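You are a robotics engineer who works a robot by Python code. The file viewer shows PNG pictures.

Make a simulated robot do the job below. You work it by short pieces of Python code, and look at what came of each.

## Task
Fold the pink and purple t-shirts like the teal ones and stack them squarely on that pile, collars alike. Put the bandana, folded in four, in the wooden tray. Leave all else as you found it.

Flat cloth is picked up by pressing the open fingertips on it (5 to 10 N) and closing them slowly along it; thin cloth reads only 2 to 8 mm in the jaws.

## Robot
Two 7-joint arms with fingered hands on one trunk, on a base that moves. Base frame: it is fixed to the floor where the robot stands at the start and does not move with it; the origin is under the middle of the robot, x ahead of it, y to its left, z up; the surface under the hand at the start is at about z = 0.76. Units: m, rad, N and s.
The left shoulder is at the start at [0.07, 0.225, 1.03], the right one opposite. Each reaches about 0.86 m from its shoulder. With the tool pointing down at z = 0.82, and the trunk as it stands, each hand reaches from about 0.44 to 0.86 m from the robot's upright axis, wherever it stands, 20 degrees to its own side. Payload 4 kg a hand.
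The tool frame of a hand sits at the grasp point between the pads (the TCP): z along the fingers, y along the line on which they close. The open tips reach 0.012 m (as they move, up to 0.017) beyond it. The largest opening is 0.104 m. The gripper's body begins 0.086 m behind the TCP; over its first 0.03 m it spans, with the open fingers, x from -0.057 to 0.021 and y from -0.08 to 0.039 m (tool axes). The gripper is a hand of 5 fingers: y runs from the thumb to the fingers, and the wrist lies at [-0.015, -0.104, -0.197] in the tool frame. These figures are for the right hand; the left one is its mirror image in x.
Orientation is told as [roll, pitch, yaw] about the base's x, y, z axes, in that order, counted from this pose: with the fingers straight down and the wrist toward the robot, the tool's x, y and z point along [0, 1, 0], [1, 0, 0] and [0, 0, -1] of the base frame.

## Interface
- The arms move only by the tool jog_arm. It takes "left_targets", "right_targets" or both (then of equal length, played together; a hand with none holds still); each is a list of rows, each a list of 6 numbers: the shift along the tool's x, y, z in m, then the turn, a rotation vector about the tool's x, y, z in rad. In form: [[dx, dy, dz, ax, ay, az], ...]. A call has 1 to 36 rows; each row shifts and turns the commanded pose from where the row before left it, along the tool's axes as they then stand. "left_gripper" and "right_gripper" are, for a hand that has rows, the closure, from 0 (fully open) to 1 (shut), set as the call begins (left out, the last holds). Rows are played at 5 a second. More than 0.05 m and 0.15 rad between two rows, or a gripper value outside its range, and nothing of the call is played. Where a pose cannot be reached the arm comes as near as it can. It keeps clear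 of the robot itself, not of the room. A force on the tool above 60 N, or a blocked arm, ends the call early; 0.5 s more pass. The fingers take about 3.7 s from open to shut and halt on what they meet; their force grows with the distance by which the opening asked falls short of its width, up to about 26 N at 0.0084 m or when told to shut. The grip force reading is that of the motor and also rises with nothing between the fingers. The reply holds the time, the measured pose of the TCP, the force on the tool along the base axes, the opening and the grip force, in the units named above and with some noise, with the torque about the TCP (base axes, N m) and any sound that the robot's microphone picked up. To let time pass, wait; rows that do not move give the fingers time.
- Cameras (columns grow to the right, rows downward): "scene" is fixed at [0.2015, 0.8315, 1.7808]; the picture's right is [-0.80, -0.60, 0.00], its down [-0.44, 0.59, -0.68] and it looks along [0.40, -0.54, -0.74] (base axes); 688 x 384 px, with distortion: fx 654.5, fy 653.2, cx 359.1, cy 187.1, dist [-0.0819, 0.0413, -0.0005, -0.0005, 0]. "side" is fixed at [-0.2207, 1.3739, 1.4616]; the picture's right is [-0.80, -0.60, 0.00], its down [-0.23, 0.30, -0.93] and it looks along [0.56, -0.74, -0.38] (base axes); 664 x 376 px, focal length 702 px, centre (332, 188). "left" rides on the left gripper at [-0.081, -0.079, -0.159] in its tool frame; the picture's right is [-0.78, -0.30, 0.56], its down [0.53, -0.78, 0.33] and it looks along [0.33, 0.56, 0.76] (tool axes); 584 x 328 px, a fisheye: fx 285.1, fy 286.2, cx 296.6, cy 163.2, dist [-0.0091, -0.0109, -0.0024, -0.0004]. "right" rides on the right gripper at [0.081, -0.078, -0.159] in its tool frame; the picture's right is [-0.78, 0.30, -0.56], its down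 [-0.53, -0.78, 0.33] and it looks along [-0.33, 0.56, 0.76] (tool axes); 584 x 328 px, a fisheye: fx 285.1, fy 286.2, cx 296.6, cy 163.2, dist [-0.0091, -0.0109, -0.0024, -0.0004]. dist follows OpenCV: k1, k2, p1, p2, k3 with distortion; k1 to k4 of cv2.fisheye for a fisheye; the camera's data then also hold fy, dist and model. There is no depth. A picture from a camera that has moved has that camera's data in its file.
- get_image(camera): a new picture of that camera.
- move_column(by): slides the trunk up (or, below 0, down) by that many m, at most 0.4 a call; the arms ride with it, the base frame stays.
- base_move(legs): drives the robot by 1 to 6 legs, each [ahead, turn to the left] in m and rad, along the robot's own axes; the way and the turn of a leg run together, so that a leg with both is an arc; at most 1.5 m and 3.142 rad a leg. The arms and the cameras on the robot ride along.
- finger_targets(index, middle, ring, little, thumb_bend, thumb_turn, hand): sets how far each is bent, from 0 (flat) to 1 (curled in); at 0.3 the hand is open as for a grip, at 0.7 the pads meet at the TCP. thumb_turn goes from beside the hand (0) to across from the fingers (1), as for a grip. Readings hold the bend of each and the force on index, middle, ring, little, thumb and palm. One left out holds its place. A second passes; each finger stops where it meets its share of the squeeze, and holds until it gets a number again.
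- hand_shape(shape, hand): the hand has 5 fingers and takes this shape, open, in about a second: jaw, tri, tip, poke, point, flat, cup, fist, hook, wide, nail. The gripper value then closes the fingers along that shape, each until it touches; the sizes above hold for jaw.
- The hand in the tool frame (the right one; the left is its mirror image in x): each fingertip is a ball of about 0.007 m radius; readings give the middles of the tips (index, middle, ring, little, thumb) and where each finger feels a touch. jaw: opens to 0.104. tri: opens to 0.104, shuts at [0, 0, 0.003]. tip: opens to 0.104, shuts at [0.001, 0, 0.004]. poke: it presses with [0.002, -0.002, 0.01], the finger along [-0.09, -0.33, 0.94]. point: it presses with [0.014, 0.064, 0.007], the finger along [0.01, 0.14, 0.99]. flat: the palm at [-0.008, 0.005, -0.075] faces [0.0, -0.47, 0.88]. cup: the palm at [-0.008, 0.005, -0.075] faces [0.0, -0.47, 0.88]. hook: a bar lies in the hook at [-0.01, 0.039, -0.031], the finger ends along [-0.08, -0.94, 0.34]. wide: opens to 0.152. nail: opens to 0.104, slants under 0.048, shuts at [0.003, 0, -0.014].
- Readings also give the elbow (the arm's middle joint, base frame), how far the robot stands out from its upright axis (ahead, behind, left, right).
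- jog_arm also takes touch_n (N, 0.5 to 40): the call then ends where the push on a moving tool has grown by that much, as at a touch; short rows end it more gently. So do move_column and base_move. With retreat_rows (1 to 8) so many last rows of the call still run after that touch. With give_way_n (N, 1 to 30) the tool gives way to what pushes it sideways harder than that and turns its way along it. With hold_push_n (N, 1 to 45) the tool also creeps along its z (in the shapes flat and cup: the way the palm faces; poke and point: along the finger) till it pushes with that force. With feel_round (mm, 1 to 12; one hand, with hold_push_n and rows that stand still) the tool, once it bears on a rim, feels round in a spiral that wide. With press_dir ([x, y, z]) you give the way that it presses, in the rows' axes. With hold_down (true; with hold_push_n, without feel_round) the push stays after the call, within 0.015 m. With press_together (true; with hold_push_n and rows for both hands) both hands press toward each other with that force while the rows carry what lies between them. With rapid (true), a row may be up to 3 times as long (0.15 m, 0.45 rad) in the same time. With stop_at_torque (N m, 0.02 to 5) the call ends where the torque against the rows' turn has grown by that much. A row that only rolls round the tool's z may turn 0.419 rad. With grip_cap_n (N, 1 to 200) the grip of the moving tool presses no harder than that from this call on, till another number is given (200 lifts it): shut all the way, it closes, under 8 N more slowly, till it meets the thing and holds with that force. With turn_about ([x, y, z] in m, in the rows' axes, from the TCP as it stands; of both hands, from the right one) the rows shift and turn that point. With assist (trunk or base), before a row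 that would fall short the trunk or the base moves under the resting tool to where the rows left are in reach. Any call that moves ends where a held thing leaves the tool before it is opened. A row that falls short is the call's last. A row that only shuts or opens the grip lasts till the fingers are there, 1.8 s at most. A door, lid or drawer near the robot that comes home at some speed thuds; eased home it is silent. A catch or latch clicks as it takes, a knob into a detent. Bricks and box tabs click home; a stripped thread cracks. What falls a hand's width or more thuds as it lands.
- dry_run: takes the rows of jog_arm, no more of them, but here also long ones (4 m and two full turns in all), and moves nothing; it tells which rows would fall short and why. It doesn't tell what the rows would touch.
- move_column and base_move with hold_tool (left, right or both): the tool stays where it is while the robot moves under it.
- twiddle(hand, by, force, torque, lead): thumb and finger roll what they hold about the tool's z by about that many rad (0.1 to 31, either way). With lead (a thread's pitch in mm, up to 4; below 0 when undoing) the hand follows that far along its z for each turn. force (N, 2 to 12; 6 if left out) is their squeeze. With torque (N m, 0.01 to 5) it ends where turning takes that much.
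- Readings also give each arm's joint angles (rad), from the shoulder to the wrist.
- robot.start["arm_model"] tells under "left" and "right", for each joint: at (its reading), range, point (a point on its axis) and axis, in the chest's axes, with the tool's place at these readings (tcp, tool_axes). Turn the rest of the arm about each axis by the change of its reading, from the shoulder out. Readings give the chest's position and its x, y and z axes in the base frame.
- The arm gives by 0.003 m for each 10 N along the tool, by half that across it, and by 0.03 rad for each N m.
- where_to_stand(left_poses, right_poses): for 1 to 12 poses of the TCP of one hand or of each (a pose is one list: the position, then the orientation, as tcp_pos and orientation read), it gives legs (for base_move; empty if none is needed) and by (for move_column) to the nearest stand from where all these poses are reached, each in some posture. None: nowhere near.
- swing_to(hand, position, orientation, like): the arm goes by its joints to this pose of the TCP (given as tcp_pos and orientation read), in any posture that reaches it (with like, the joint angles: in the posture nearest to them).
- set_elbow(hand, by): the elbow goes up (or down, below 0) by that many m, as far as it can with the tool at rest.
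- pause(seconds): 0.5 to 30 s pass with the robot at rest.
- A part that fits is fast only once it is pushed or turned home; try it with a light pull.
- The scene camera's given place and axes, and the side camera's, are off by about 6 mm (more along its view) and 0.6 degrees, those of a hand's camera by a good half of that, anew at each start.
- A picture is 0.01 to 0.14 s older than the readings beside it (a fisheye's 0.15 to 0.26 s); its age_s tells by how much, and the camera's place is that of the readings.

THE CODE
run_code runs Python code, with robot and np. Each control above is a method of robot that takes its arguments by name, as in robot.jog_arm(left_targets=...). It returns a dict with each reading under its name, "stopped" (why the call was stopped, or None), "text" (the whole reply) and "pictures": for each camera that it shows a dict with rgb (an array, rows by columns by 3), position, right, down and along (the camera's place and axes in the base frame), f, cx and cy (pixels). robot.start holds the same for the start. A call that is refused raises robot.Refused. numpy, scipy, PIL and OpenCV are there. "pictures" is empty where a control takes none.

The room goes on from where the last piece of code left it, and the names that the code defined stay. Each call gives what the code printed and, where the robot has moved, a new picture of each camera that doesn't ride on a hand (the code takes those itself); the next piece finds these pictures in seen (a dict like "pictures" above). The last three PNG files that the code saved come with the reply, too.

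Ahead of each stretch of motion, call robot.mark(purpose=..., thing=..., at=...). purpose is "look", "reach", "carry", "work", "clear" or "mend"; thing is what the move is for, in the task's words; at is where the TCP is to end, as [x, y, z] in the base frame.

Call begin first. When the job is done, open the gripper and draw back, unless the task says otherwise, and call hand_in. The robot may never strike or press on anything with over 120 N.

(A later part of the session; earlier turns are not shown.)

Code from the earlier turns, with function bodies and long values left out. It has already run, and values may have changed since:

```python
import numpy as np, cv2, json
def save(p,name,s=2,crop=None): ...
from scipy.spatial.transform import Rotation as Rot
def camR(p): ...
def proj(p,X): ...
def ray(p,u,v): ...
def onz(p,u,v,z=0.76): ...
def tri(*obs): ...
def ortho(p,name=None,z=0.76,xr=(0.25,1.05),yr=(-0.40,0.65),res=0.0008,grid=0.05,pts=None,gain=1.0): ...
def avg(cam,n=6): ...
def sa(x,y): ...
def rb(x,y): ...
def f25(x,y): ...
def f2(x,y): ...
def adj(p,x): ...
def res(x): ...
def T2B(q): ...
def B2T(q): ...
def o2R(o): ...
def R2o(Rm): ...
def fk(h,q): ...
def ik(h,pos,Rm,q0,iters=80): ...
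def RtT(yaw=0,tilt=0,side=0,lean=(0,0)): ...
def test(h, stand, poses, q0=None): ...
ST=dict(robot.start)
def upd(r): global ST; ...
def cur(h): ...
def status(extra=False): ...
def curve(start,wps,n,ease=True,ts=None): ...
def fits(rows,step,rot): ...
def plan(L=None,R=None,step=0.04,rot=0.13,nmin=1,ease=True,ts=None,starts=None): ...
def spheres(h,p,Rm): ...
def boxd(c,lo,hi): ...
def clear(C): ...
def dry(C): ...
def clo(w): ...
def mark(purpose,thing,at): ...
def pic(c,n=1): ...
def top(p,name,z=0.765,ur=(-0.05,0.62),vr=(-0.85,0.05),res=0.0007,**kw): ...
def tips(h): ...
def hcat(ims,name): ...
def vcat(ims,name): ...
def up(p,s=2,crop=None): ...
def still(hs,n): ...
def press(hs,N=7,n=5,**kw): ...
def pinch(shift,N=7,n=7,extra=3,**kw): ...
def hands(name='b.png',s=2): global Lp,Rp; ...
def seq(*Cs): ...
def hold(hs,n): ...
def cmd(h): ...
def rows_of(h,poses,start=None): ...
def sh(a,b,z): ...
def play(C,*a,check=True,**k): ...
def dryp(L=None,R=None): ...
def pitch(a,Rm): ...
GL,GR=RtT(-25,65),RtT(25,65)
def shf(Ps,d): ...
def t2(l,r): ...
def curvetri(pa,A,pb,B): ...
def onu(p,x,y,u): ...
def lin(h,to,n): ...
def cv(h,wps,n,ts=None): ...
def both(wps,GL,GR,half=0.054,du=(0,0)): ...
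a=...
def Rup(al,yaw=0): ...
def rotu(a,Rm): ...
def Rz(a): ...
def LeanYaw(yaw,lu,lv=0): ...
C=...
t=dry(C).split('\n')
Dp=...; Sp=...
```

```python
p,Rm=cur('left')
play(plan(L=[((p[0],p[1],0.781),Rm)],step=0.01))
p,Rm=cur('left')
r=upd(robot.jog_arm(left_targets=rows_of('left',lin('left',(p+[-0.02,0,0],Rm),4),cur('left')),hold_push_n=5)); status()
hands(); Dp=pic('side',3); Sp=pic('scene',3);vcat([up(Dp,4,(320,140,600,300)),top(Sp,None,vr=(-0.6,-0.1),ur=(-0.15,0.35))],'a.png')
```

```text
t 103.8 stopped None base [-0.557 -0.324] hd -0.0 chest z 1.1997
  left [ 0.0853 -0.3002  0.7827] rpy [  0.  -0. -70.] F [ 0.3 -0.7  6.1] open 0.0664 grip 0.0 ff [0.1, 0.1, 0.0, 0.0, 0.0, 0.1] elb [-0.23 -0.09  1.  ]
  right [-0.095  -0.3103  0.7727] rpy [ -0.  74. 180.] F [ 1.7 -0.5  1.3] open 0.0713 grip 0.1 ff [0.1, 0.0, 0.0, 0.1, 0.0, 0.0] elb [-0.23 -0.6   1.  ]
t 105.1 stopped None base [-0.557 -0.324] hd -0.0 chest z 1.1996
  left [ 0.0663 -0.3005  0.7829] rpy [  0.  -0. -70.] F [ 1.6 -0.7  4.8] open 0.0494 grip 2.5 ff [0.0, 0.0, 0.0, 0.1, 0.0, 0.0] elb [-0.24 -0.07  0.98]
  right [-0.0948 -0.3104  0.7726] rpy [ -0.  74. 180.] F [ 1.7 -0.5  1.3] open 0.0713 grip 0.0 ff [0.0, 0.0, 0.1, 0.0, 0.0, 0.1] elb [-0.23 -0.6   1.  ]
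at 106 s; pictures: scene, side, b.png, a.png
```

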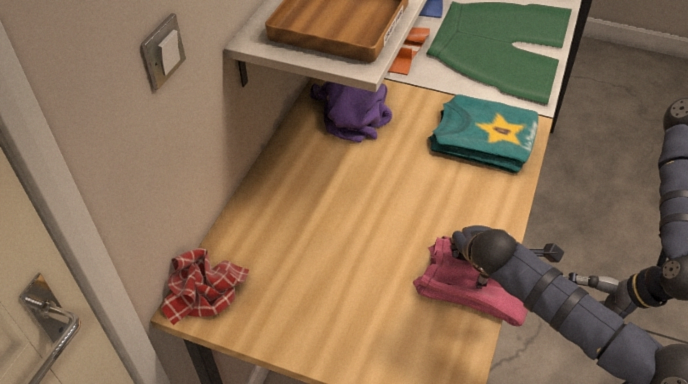

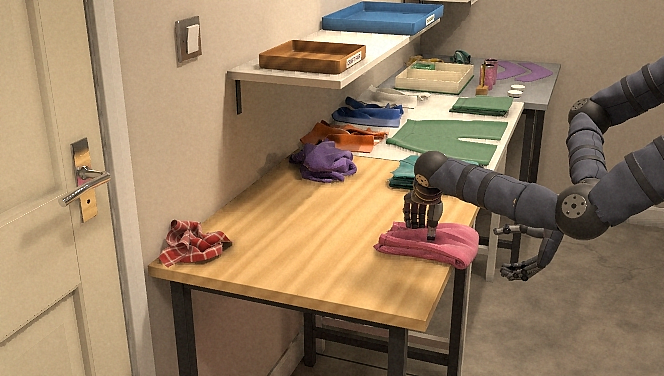

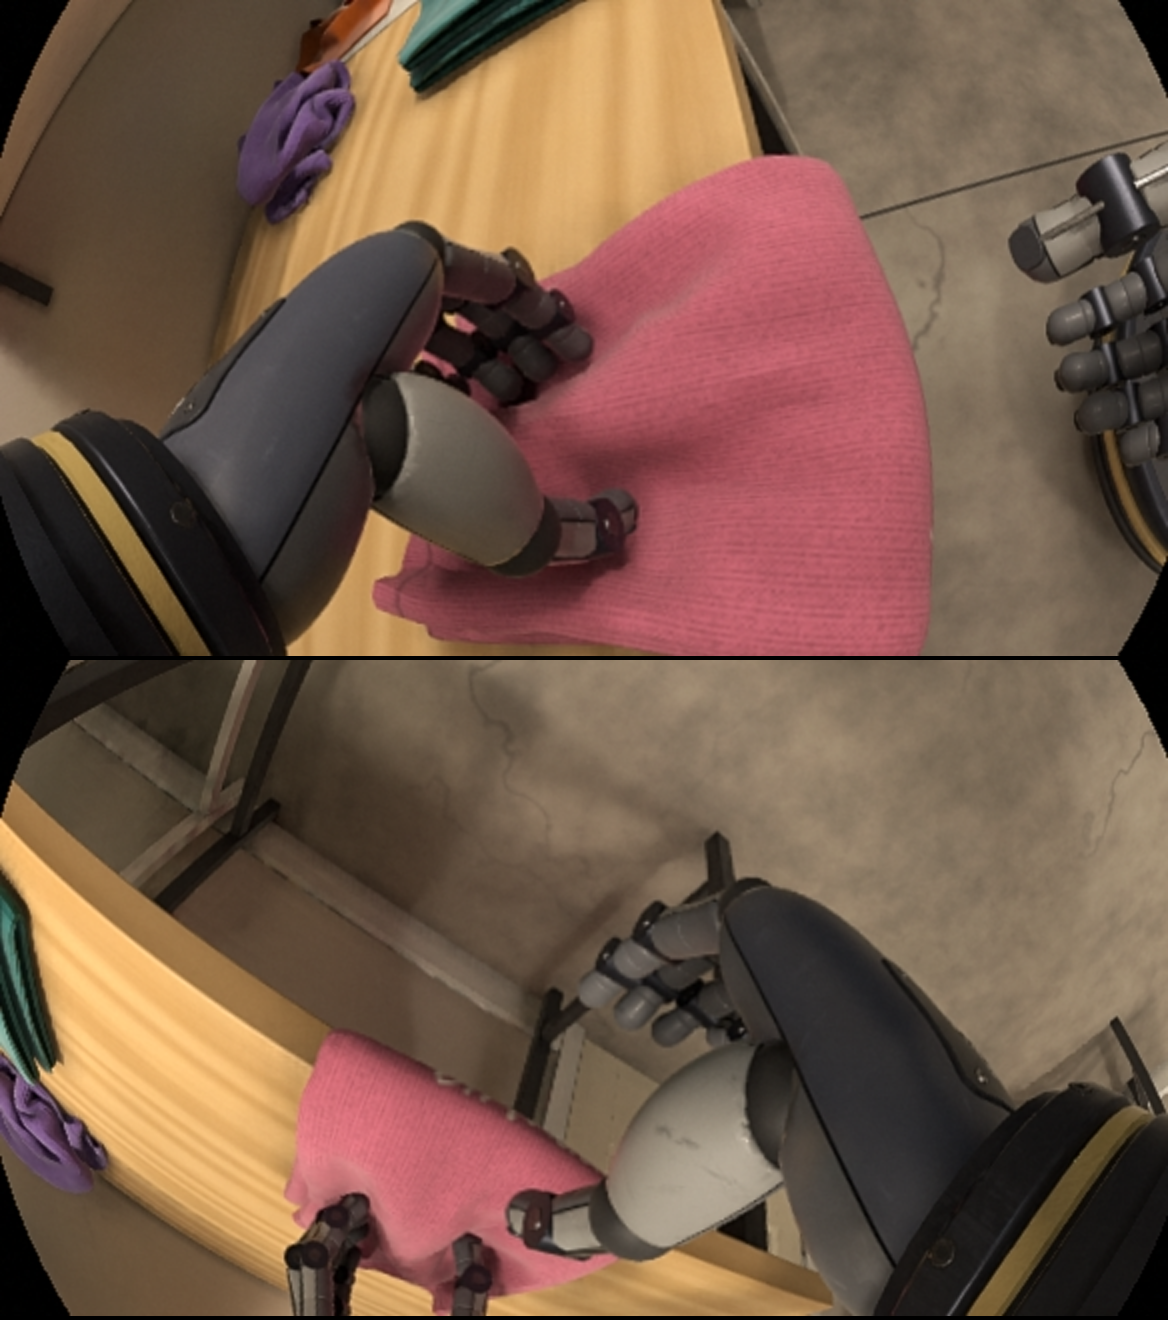

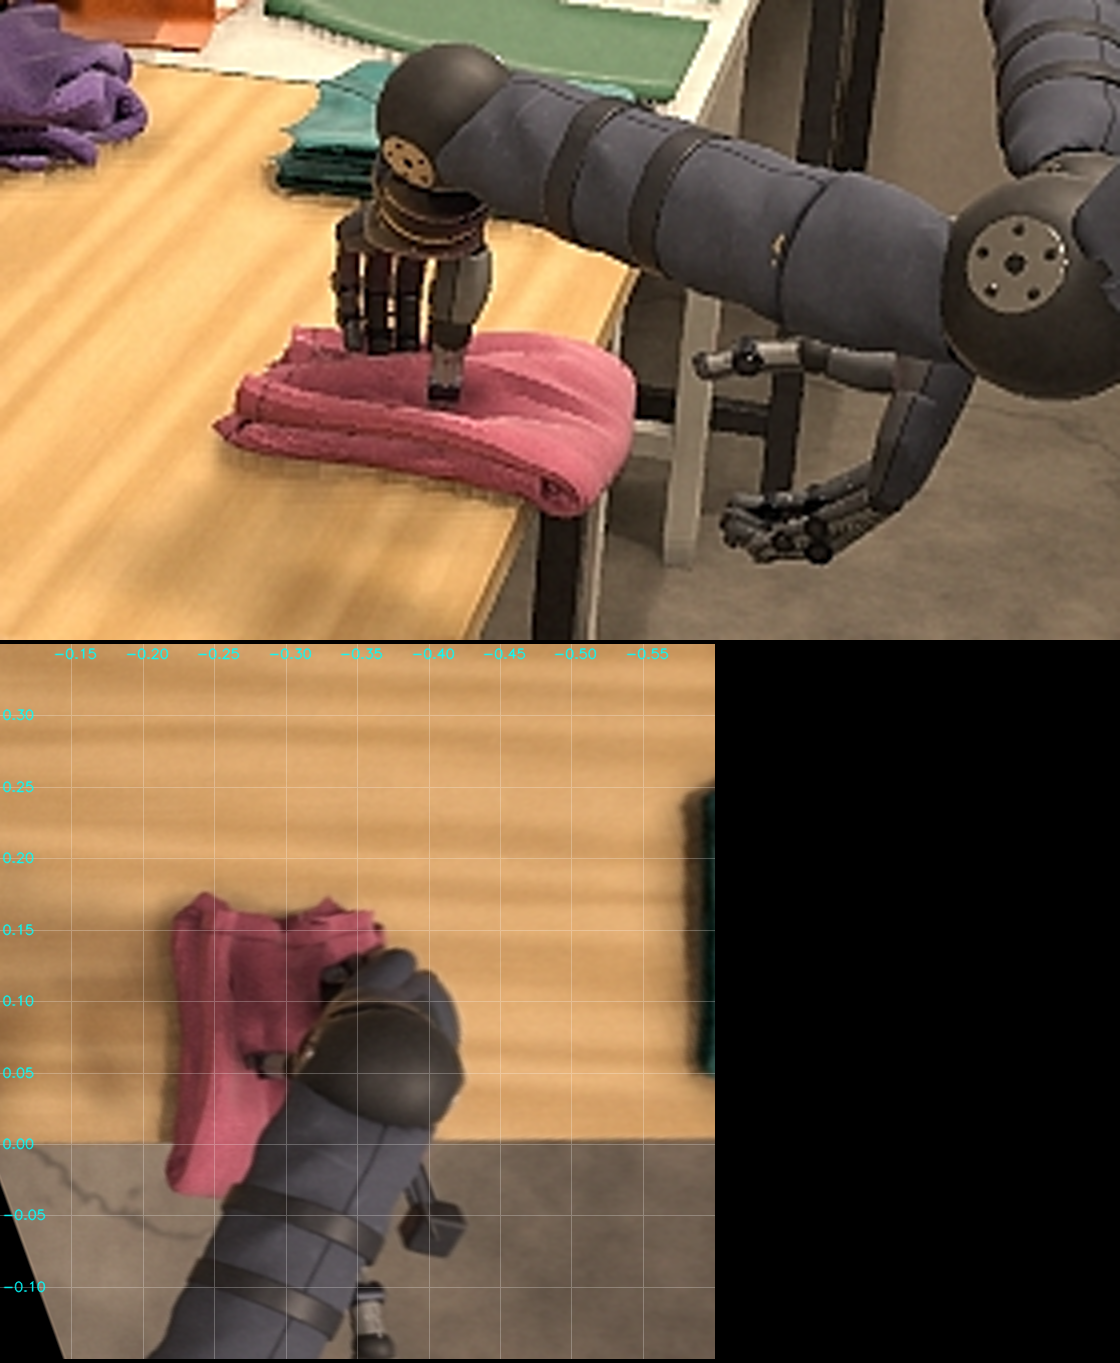

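```python
print(r['text'])
mark('mend','pink t-shirt',(0.066,-0.30,0.783))
r=upd(robot.jog_arm(**still(['left'],5),left_gripper=clo(0.074))); status(True)
hands(); Dp=pic('side',3); Sp=pic('scene',3);vcat([up(Dp,4,(320,140,600,300)),top(Sp,None,vr=(-0.6,-0.1),ur=(-0.15,0.35))],'a.png')
```

```text
clock: 105.1
left_tcp_pos: [0.4389, 0.1332, 0.7829]
left_orientation: [0.005, -0.005, -0.941]
left_wrist_force: [1.7, -0.2, 4.8]
left_ft_torque: [0.25, 0.1, -0.17]
left_opening: 0.0494
left_grasp_force: 2.5
left_shape: jaw
left_bend: [0.51, 0.5, 0.52, 0.53, 0.53, 1.0]
left_finger forces: [0.0, 0.0, 0.0, 0.1, 0.0, 0.0]
left_fingertips: [[-0.0056, 0.0317, 0.004], [0.0111, 0.0333, 0.0037], [0.0271, 0.0313, 0.0013], [0.0428, 0.0318, -0.0122], [0.0001, -0.0291, 0.0027]]
left_joint angles: [0.813, 0.115, -0.656, 0.955, 1.011, -1.155, -0.873]
left_elbow: [0.081, 0.268, 0.985]
right_tcp_pos: [0.2866, 0.0797, 0.7726]
right_orientation: [-0.003, 1.288, -2.871]
right_wrist_force: [1.8, 0.0, 1.3]
right_ft_torque: [0.05, 0.3, 0.12]
right_opening: 0.0713
right_grasp_force: 0.0
right_shape: jaw
right_bend: [0.43, 0.43, 0.43, 0.43, 0.43, 0.99]
right_finger forces: [0.0, 0.0, 0.1, 0.0, 0.0, 0.1]
right_fingertips: [[0.0056, 0.0424, 0.0046], [-0.0106, 0.0417, 0.0038], [-0.0271, 0.0414, 0.0014], [-0.0435, 0.0448, -0.0138], [-0.0002, -0.0425, 0.0032]]
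right_joint angles: [0.935, 0.201, -1.812, 1.752, 0.237, -1.492, -1.342]
right_elbow: [0.234, -0.232, 1.001]
left joints allow a turn about the tool's z of: [0.524, -1.745]
trunk travel left (down, up): [-0.694, 0.246]
robot x, y, heading: [-0.1541, -0.0596, 0.276]
stands out: [0.7, 0.27, 0.33, 0.33]
chest position: [-0.1585, -0.0615, 1.1996]
chest axes: [[0.9613, 0.2755, 0.0002], [-0.2755, 0.9613, 0.0001], [-0.0002, -0.0001, 1.0]]
t 108.8 stopped None base [-0.557 -0.324] hd -0.0 chest z 1.1996
  left [ 0.0665 -0.3007  0.7842] rpy [  0.  -0. -70.] F [ 0.2 -0.6  1.7] open 0.0678 grip 1.8 ff [0.0, 0.0, 0.0, 0.0, 0.1, 0.0] elb [-0.24 -0.07  0.99]
     q [0.819, 0.113, -0.658, 0.955, 1.011, -1.161, -0.869] tips [[-0.0064, 0.0398, 0.0043], [0.0109, 0.0444, 0.0044], [0.0261, 0.0377, 0.0001], [0.0425, 0.0387, -0.0127], [0.0001, -0.0376, 0.0038]]
  right [-0.0947 -0.3103  0.7725] rpy [ -0.  74. 180.] F [ 1.7 -0.6  1.4] open 0.0713 grip 0.1 ff [0.0, 0.1, 0.0, 0.0, 0.0, 0.1] elb [-0.23 -0.6   1.  ]
     q [0.935, 0.201, -1.812, 1.752, 0.237, -1.492, -1.342] tips [[0.0056, 0.0424, 0.0046], [-0.0106, 0.0417, 0.0038], [-0.0271, 0.0414, 0.0014], [-0.0435, 0.0448, -0.0138], [-0.0002, -0.0425, 0.0032]]
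at 109 s; pictures: scene, side, b.png, a.png
```

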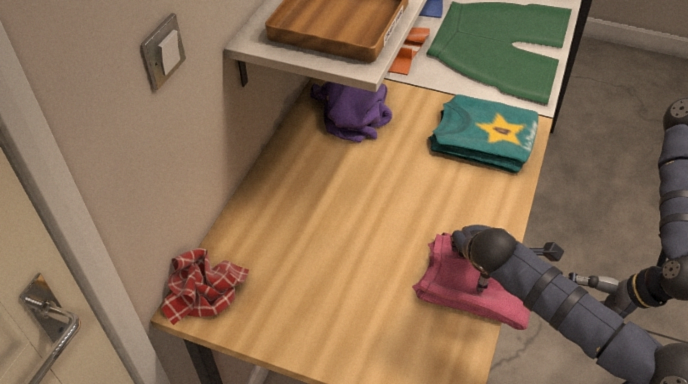

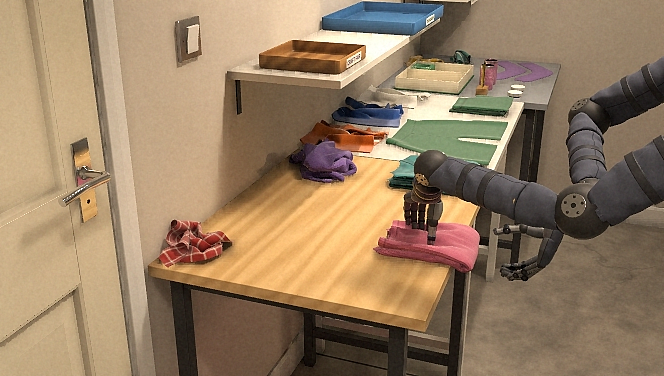

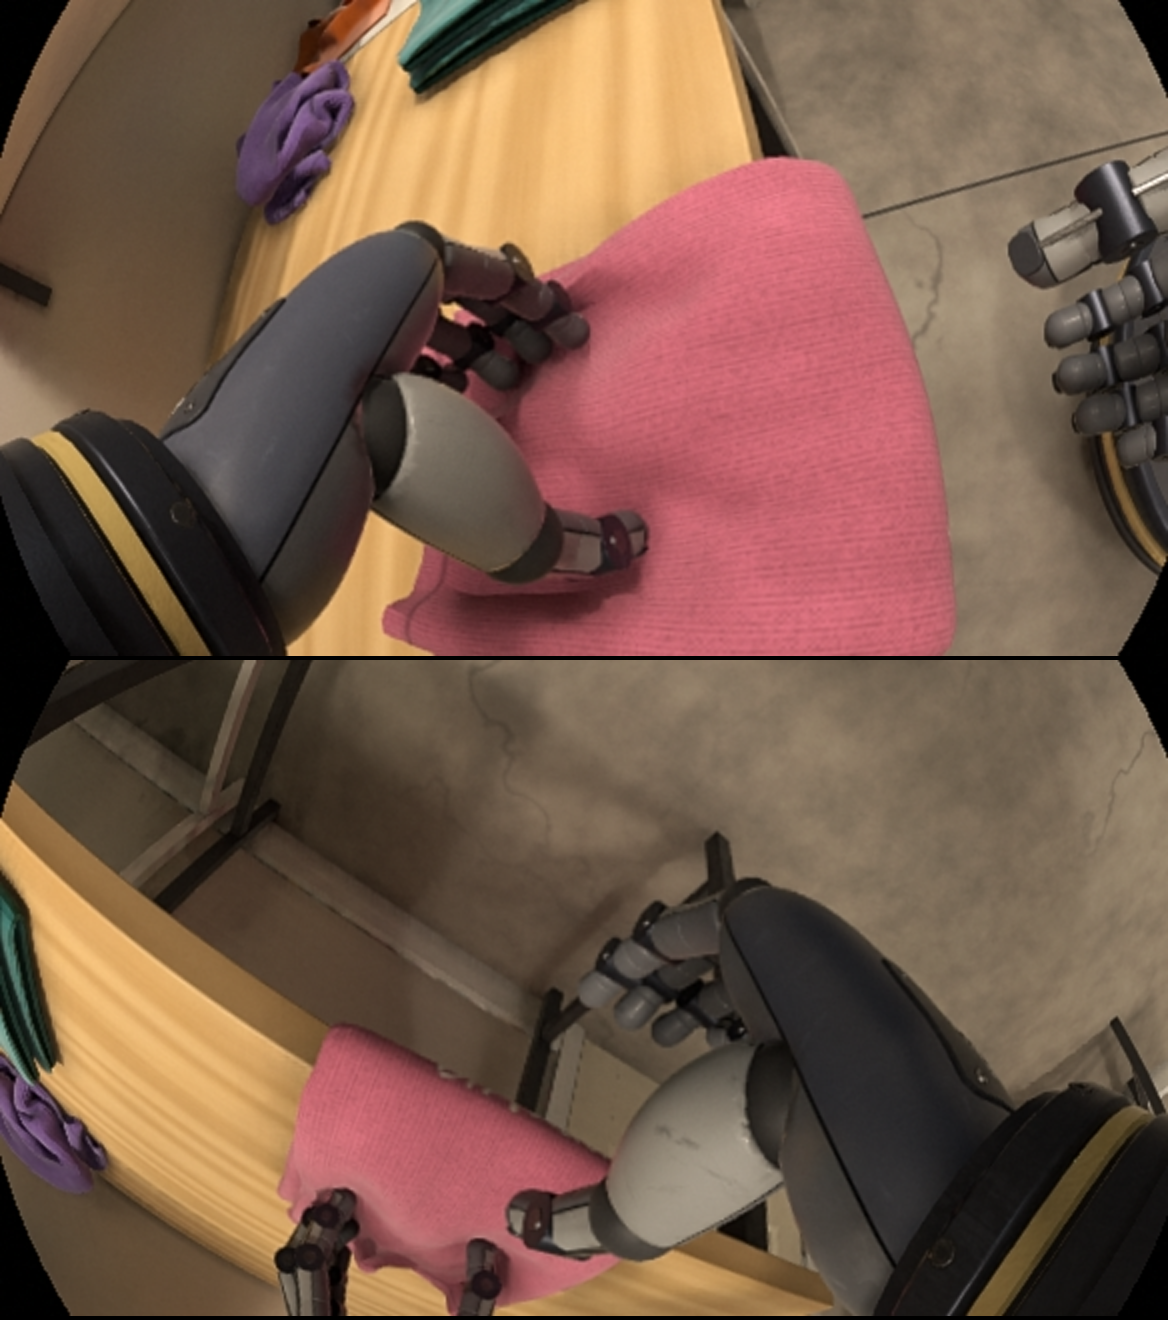

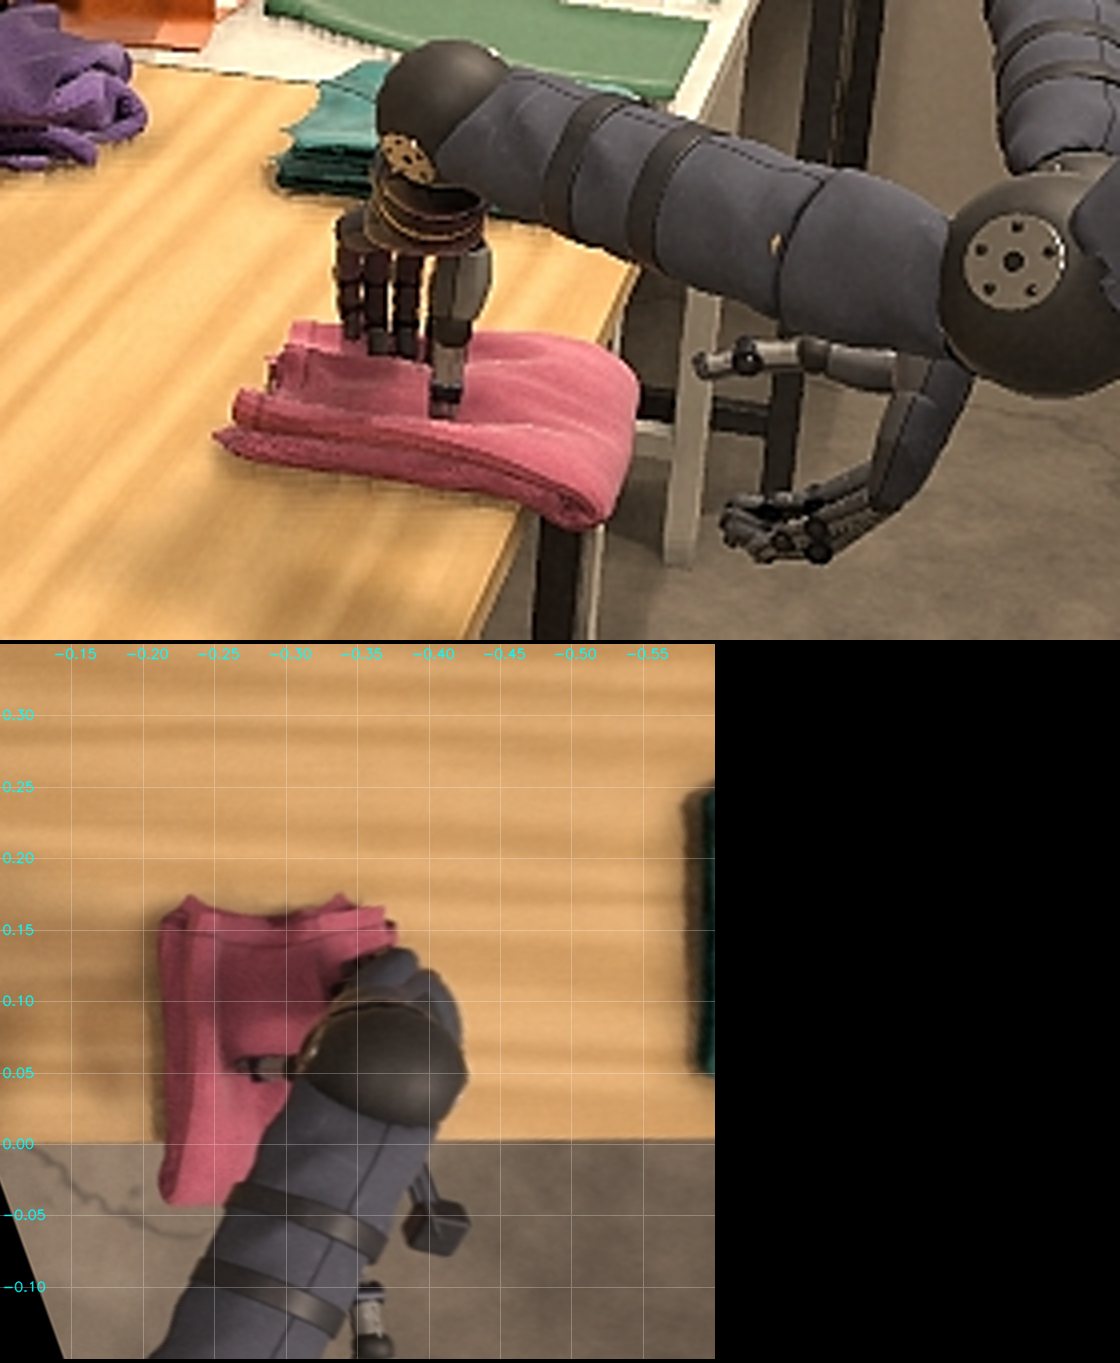

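```python
GU=LeanYaw(179.9,76)
mark('reach','pink t-shirt',(-0.013,-0.306,0.773))
play(plan(R=[((-0.05,-0.307,0.768),GU),((-0.007,-0.306,0.768),GU)],step=0.02),quiet=True)
C={'right':cv('right',[((-0.013,-0.306,0.773),GU)],11)}; C['right']+=[C['right'][-1]]*4
play(C,rg=1); print(ST['right_fingertips'])
hands()
```

```text
t 117.1 stopped None base [-0.557 -0.324] hd -0.0 chest z 1.1996
  left [ 0.0665 -0.3009  0.7841] rpy [  0.  -0. -70.] F [ 0.1 -1.3  2.1] open 0.0667 grip 0.2 ff [0.1, 0.0, 0.0, 0.0, 0.1, 0.0] elb [-0.24 -0.07  0.99]
  right [-0.0119 -0.3058  0.7733] rpy [ -1.  76. 179.] F [ 2.3 -0.2  0.9] open 0.0 grip 25.7 ff [0.0, 0.0, 0.0, 0.0, 0.0, 0.1] elb [-0.22 -0.58  1.02]
[[0.0069, 0.0055, 0.0044], [-0.0144, 0.0031, 0.0053], [-0.027, -0.0001, 0.0013], [-0.043, 0.0016, -0.0126], [-0.0003, -0.0112, 0.004]]
at 117 s; pictures: scene, side, b.png
```

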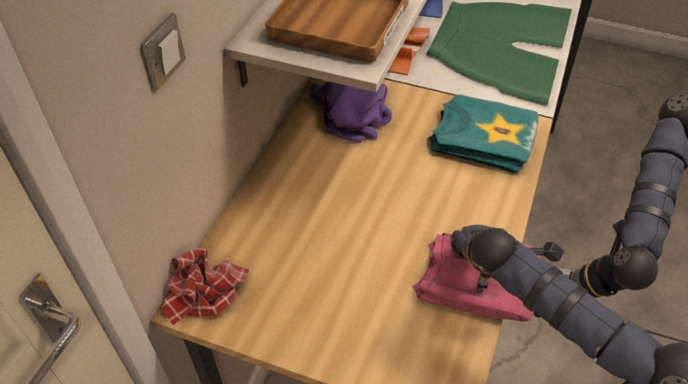

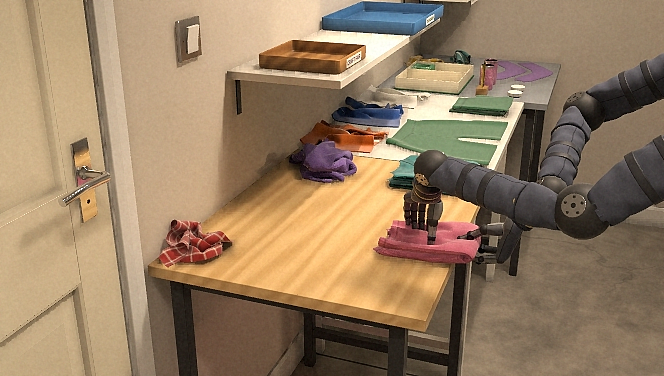

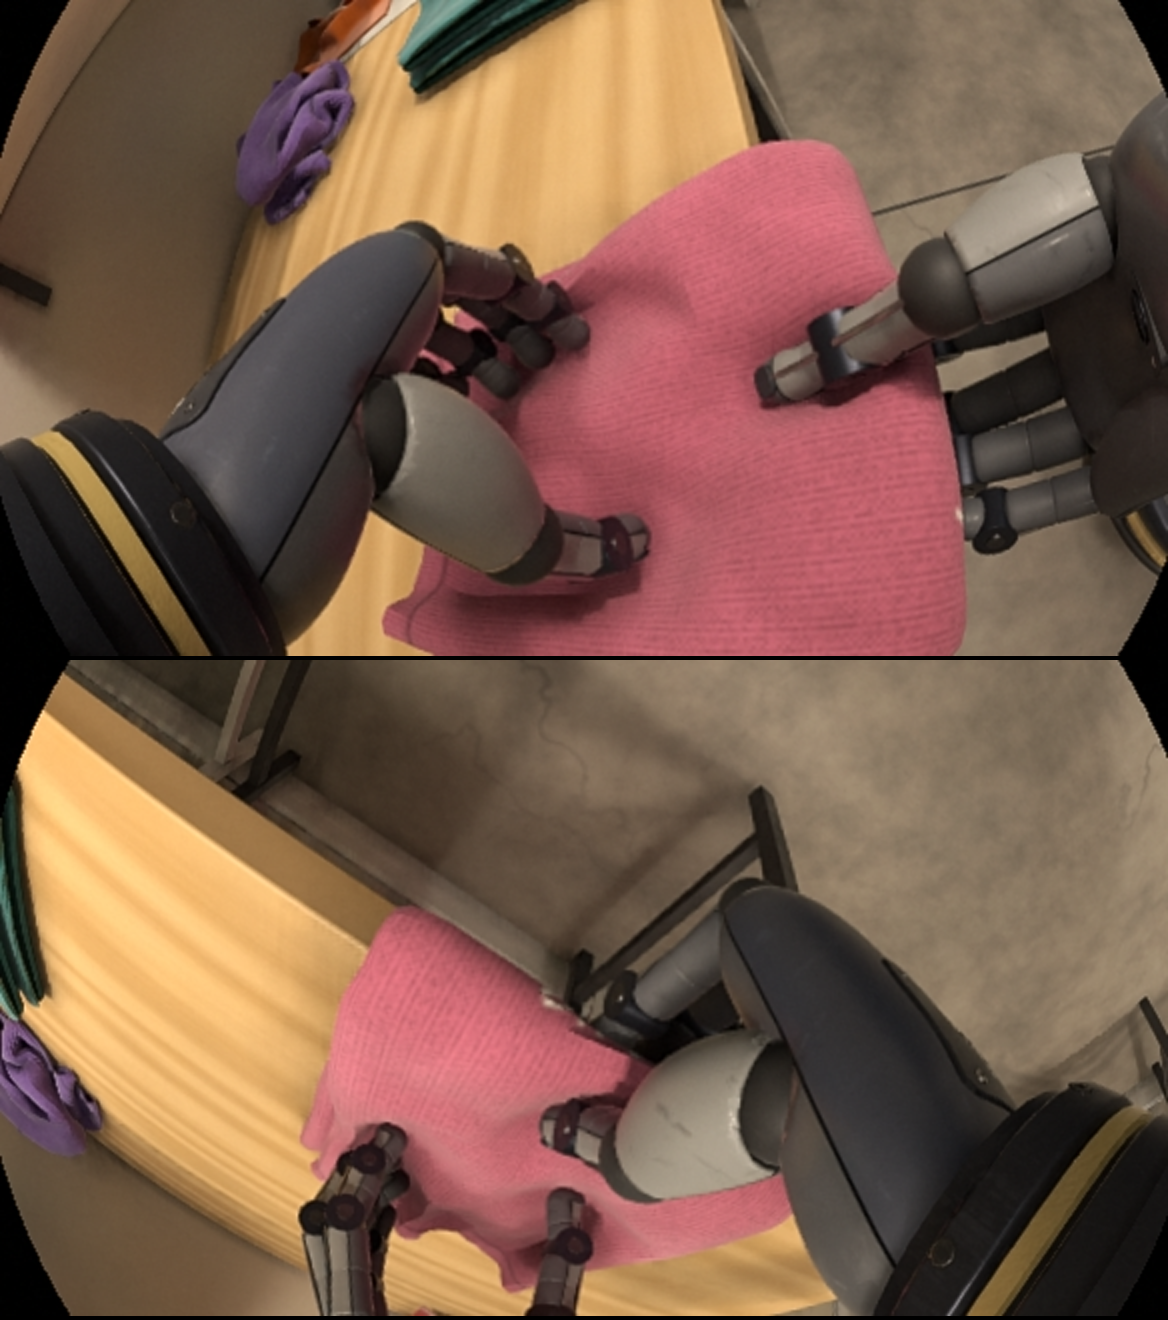

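```python
mark('carry','pink t-shirt',(0.07,-0.68,0.825))
C=plan(L=[((0.06,-0.28,0.85),RtT(-70)),((0.03,-0.16,0.88),RtT(-70,10)),((-0.06,-0.08,0.87),RtT(-65,22))],
       R=[((-0.013,-0.306,0.776),GU),((0.0,-0.31,0.84),LeanYaw(179.9,58)),((0.04,-0.325,0.93),LeanYaw(179.9,35))],ts=[1,2,3.2],step=0.025,rot=0.08)
st={h:C[h][-1] for h in C}
C2=plan(R=[((0.085,-0.37,1.0),LeanYaw(165,22))],starts=st,step=0.02,rot=0.08); C2['left']=[C['left'][-1]]*len(C2['right'])
C=seq(C,C2); t=dry(C).split('\n'); print(len(C['left']),clear(C),t[0][:200])
if t[0].startswith('every') and clear(C)['hands']>0.005:
    play(C)
    hands(); Dp=pic('side',3); Sp=pic('scene',3);hcat([up(Dp,4,(340,90,540,300)),up(Sp,4,(400,70,600,300))],'a.png')
```

```text
32 {'left': {'shelf': np.float64(0.239), 'wall': np.float64(0.466), 'table': np.float64(0.04)}, 'right': {'shelf': np.float64(0.176), 'wall': np.float64(0.437), 'table': np.float64(0.03)}, 'hands': np.float64(0.055)} every row is in reach
t 124.0 stopped None base [-0.557 -0.324] hd -0.0 chest z 1.1996
  left [-0.06   -0.0788  0.8661] rpy [  0. -22. -65.] F [ 1.8 -0.9  1.1] open 0.0726 grip 0.2 ff [0.0, 0.0, 0.1, 0.0, 0.0, 0.1] elb [-0.42  0.11  0.95]
  right [ 0.0843 -0.3686  1.0008] rpy [ -6.  22. 164.] F [-1.2  1.4  0.3] open 0.0 grip 26.3 ff [0.0, 0.1, 0.1, 0.0, 0.0, 0.1] elb [-0.16 -0.53  1.18]
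at 125 s; pictures: scene, side, b.png, a.png
```

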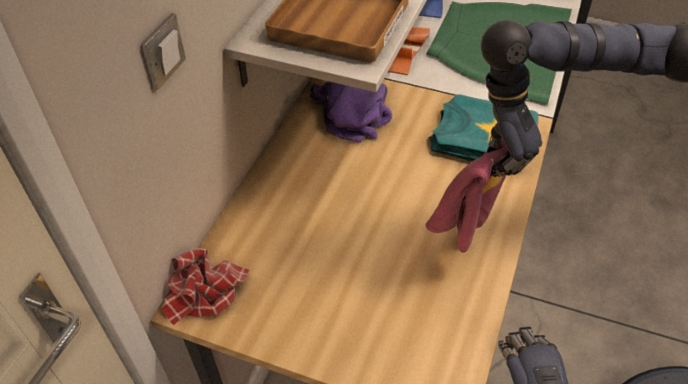

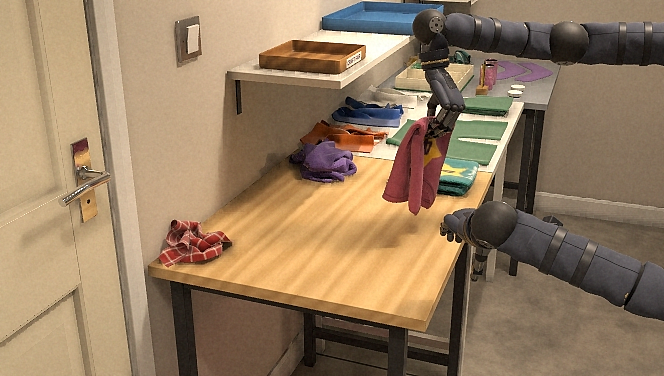

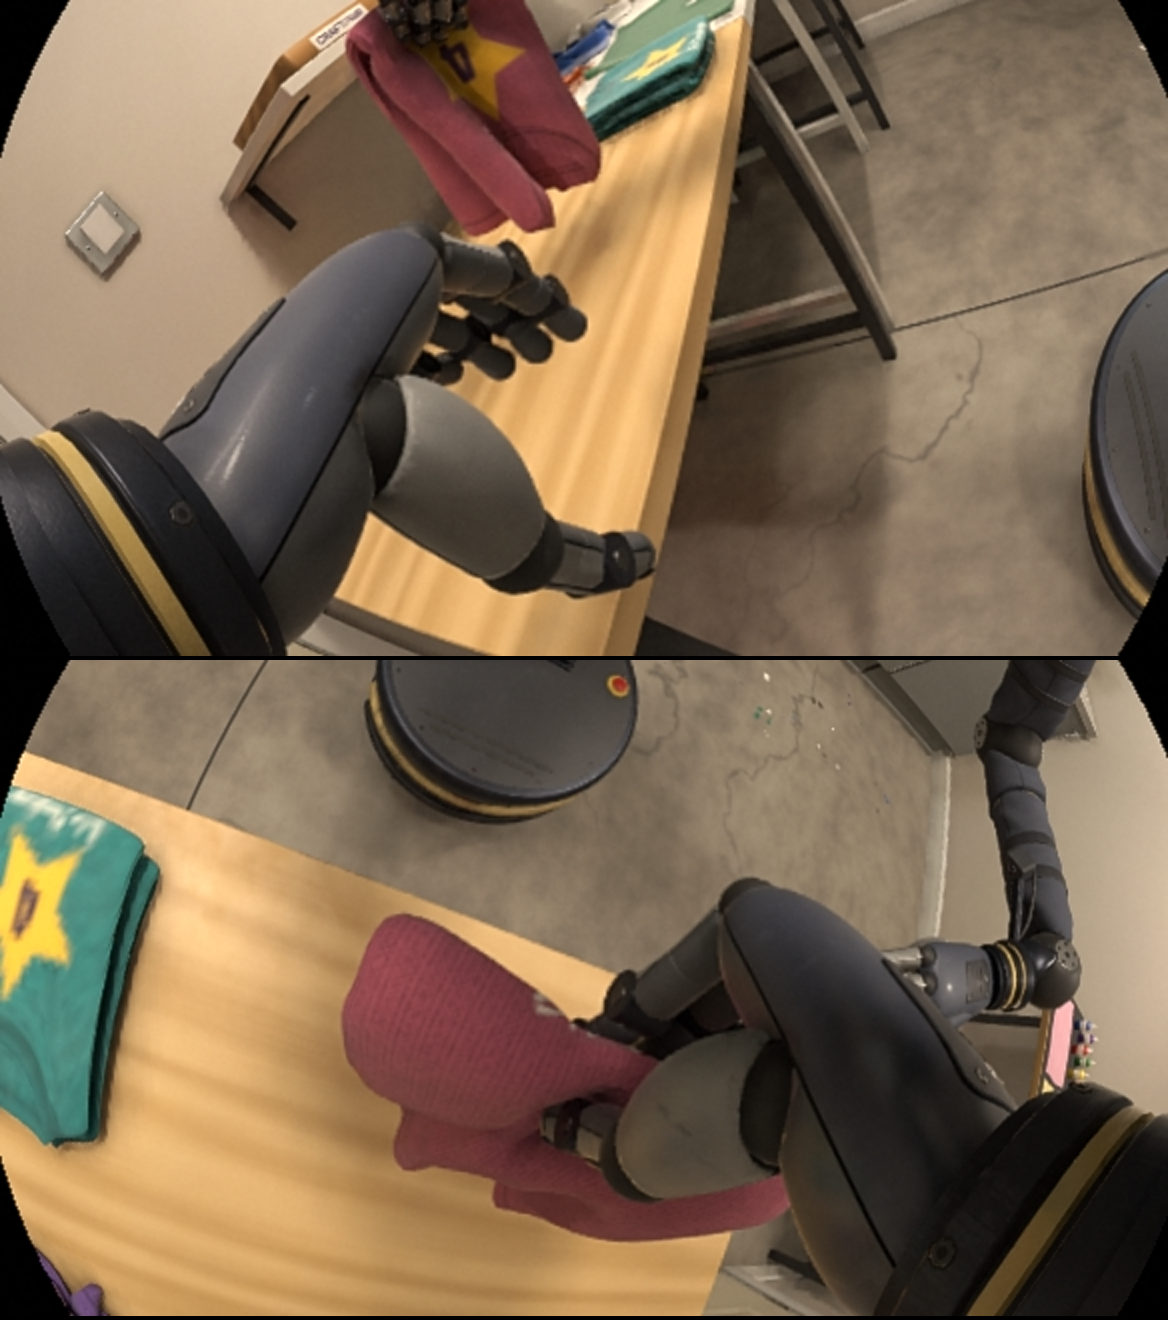

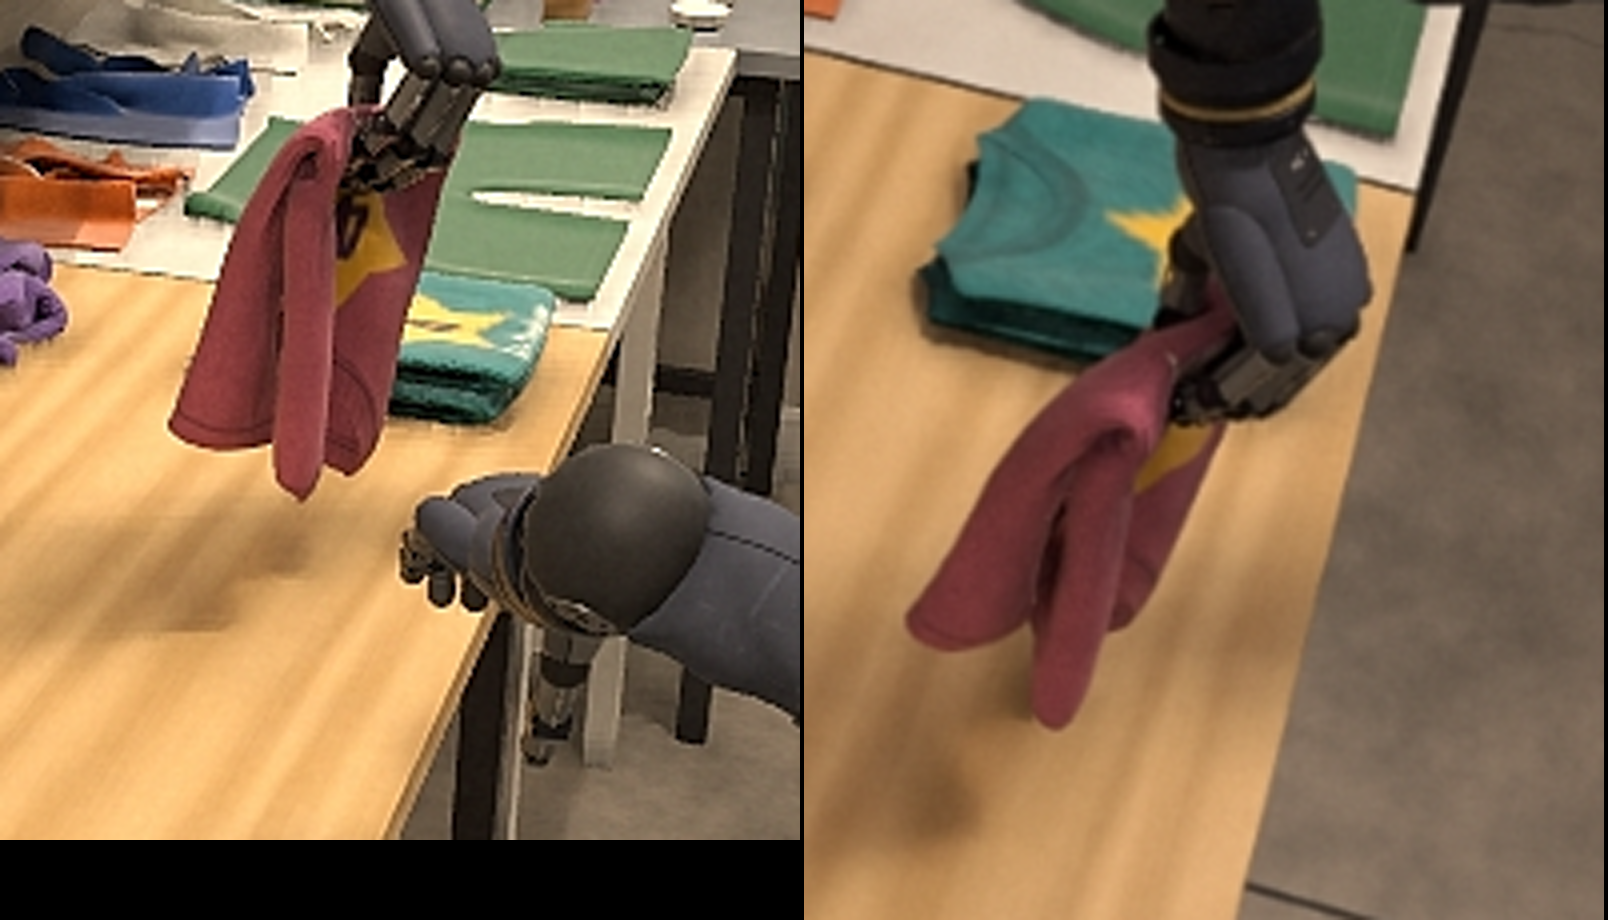

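```python
C=plan(R=[((0.10,-0.47,1.03),LeanYaw(115,20)),((0.13,-0.58,1.04),LeanYaw(58,28)),((0.17,-0.68,1.03),LeanYaw(0,45))],step=0.025,rot=0.11)
t=dry(C).split('\n'); print(len(C['right']),clear(C),t[0][:200])
if t[0].startswith('every'):
    play(C)
    hands(); Dp=pic('side',3); Sp=pic('scene',3);hcat([up(Dp,5,(360,50,530,220)),up(Sp,5,(400,10,580,190))],'a.png')
```

```text
35 {'right': {'shelf': np.float64(0.104), 'wall': np.float64(0.394), 'table': np.float64(0.237)}} every row is in reach
t 134.1 stopped None base [-0.557 -0.324] hd -0.0 chest z 1.1991
  left [-0.06   -0.0789  0.8661] rpy [  0. -22. -65.] F [ 0.9 -2.   2.7] open 0.0726 grip 0.0 ff [0.0, 0.0, 0.0, 0.1, 0.0, 0.1] elb [-0.42  0.11  0.95]
  right [ 0.1707 -0.6795  1.0288] rpy [ -0. -45.   0.] F [ 0.3 -0.1  0.2] open 0.0 grip 26.4 ff [0.1, 0.0, 0.1, 0.1, 0.0, 0.1] elb [-0.33 -0.75  0.99]
at 135 s; pictures: scene, side, b.png, a.png
```

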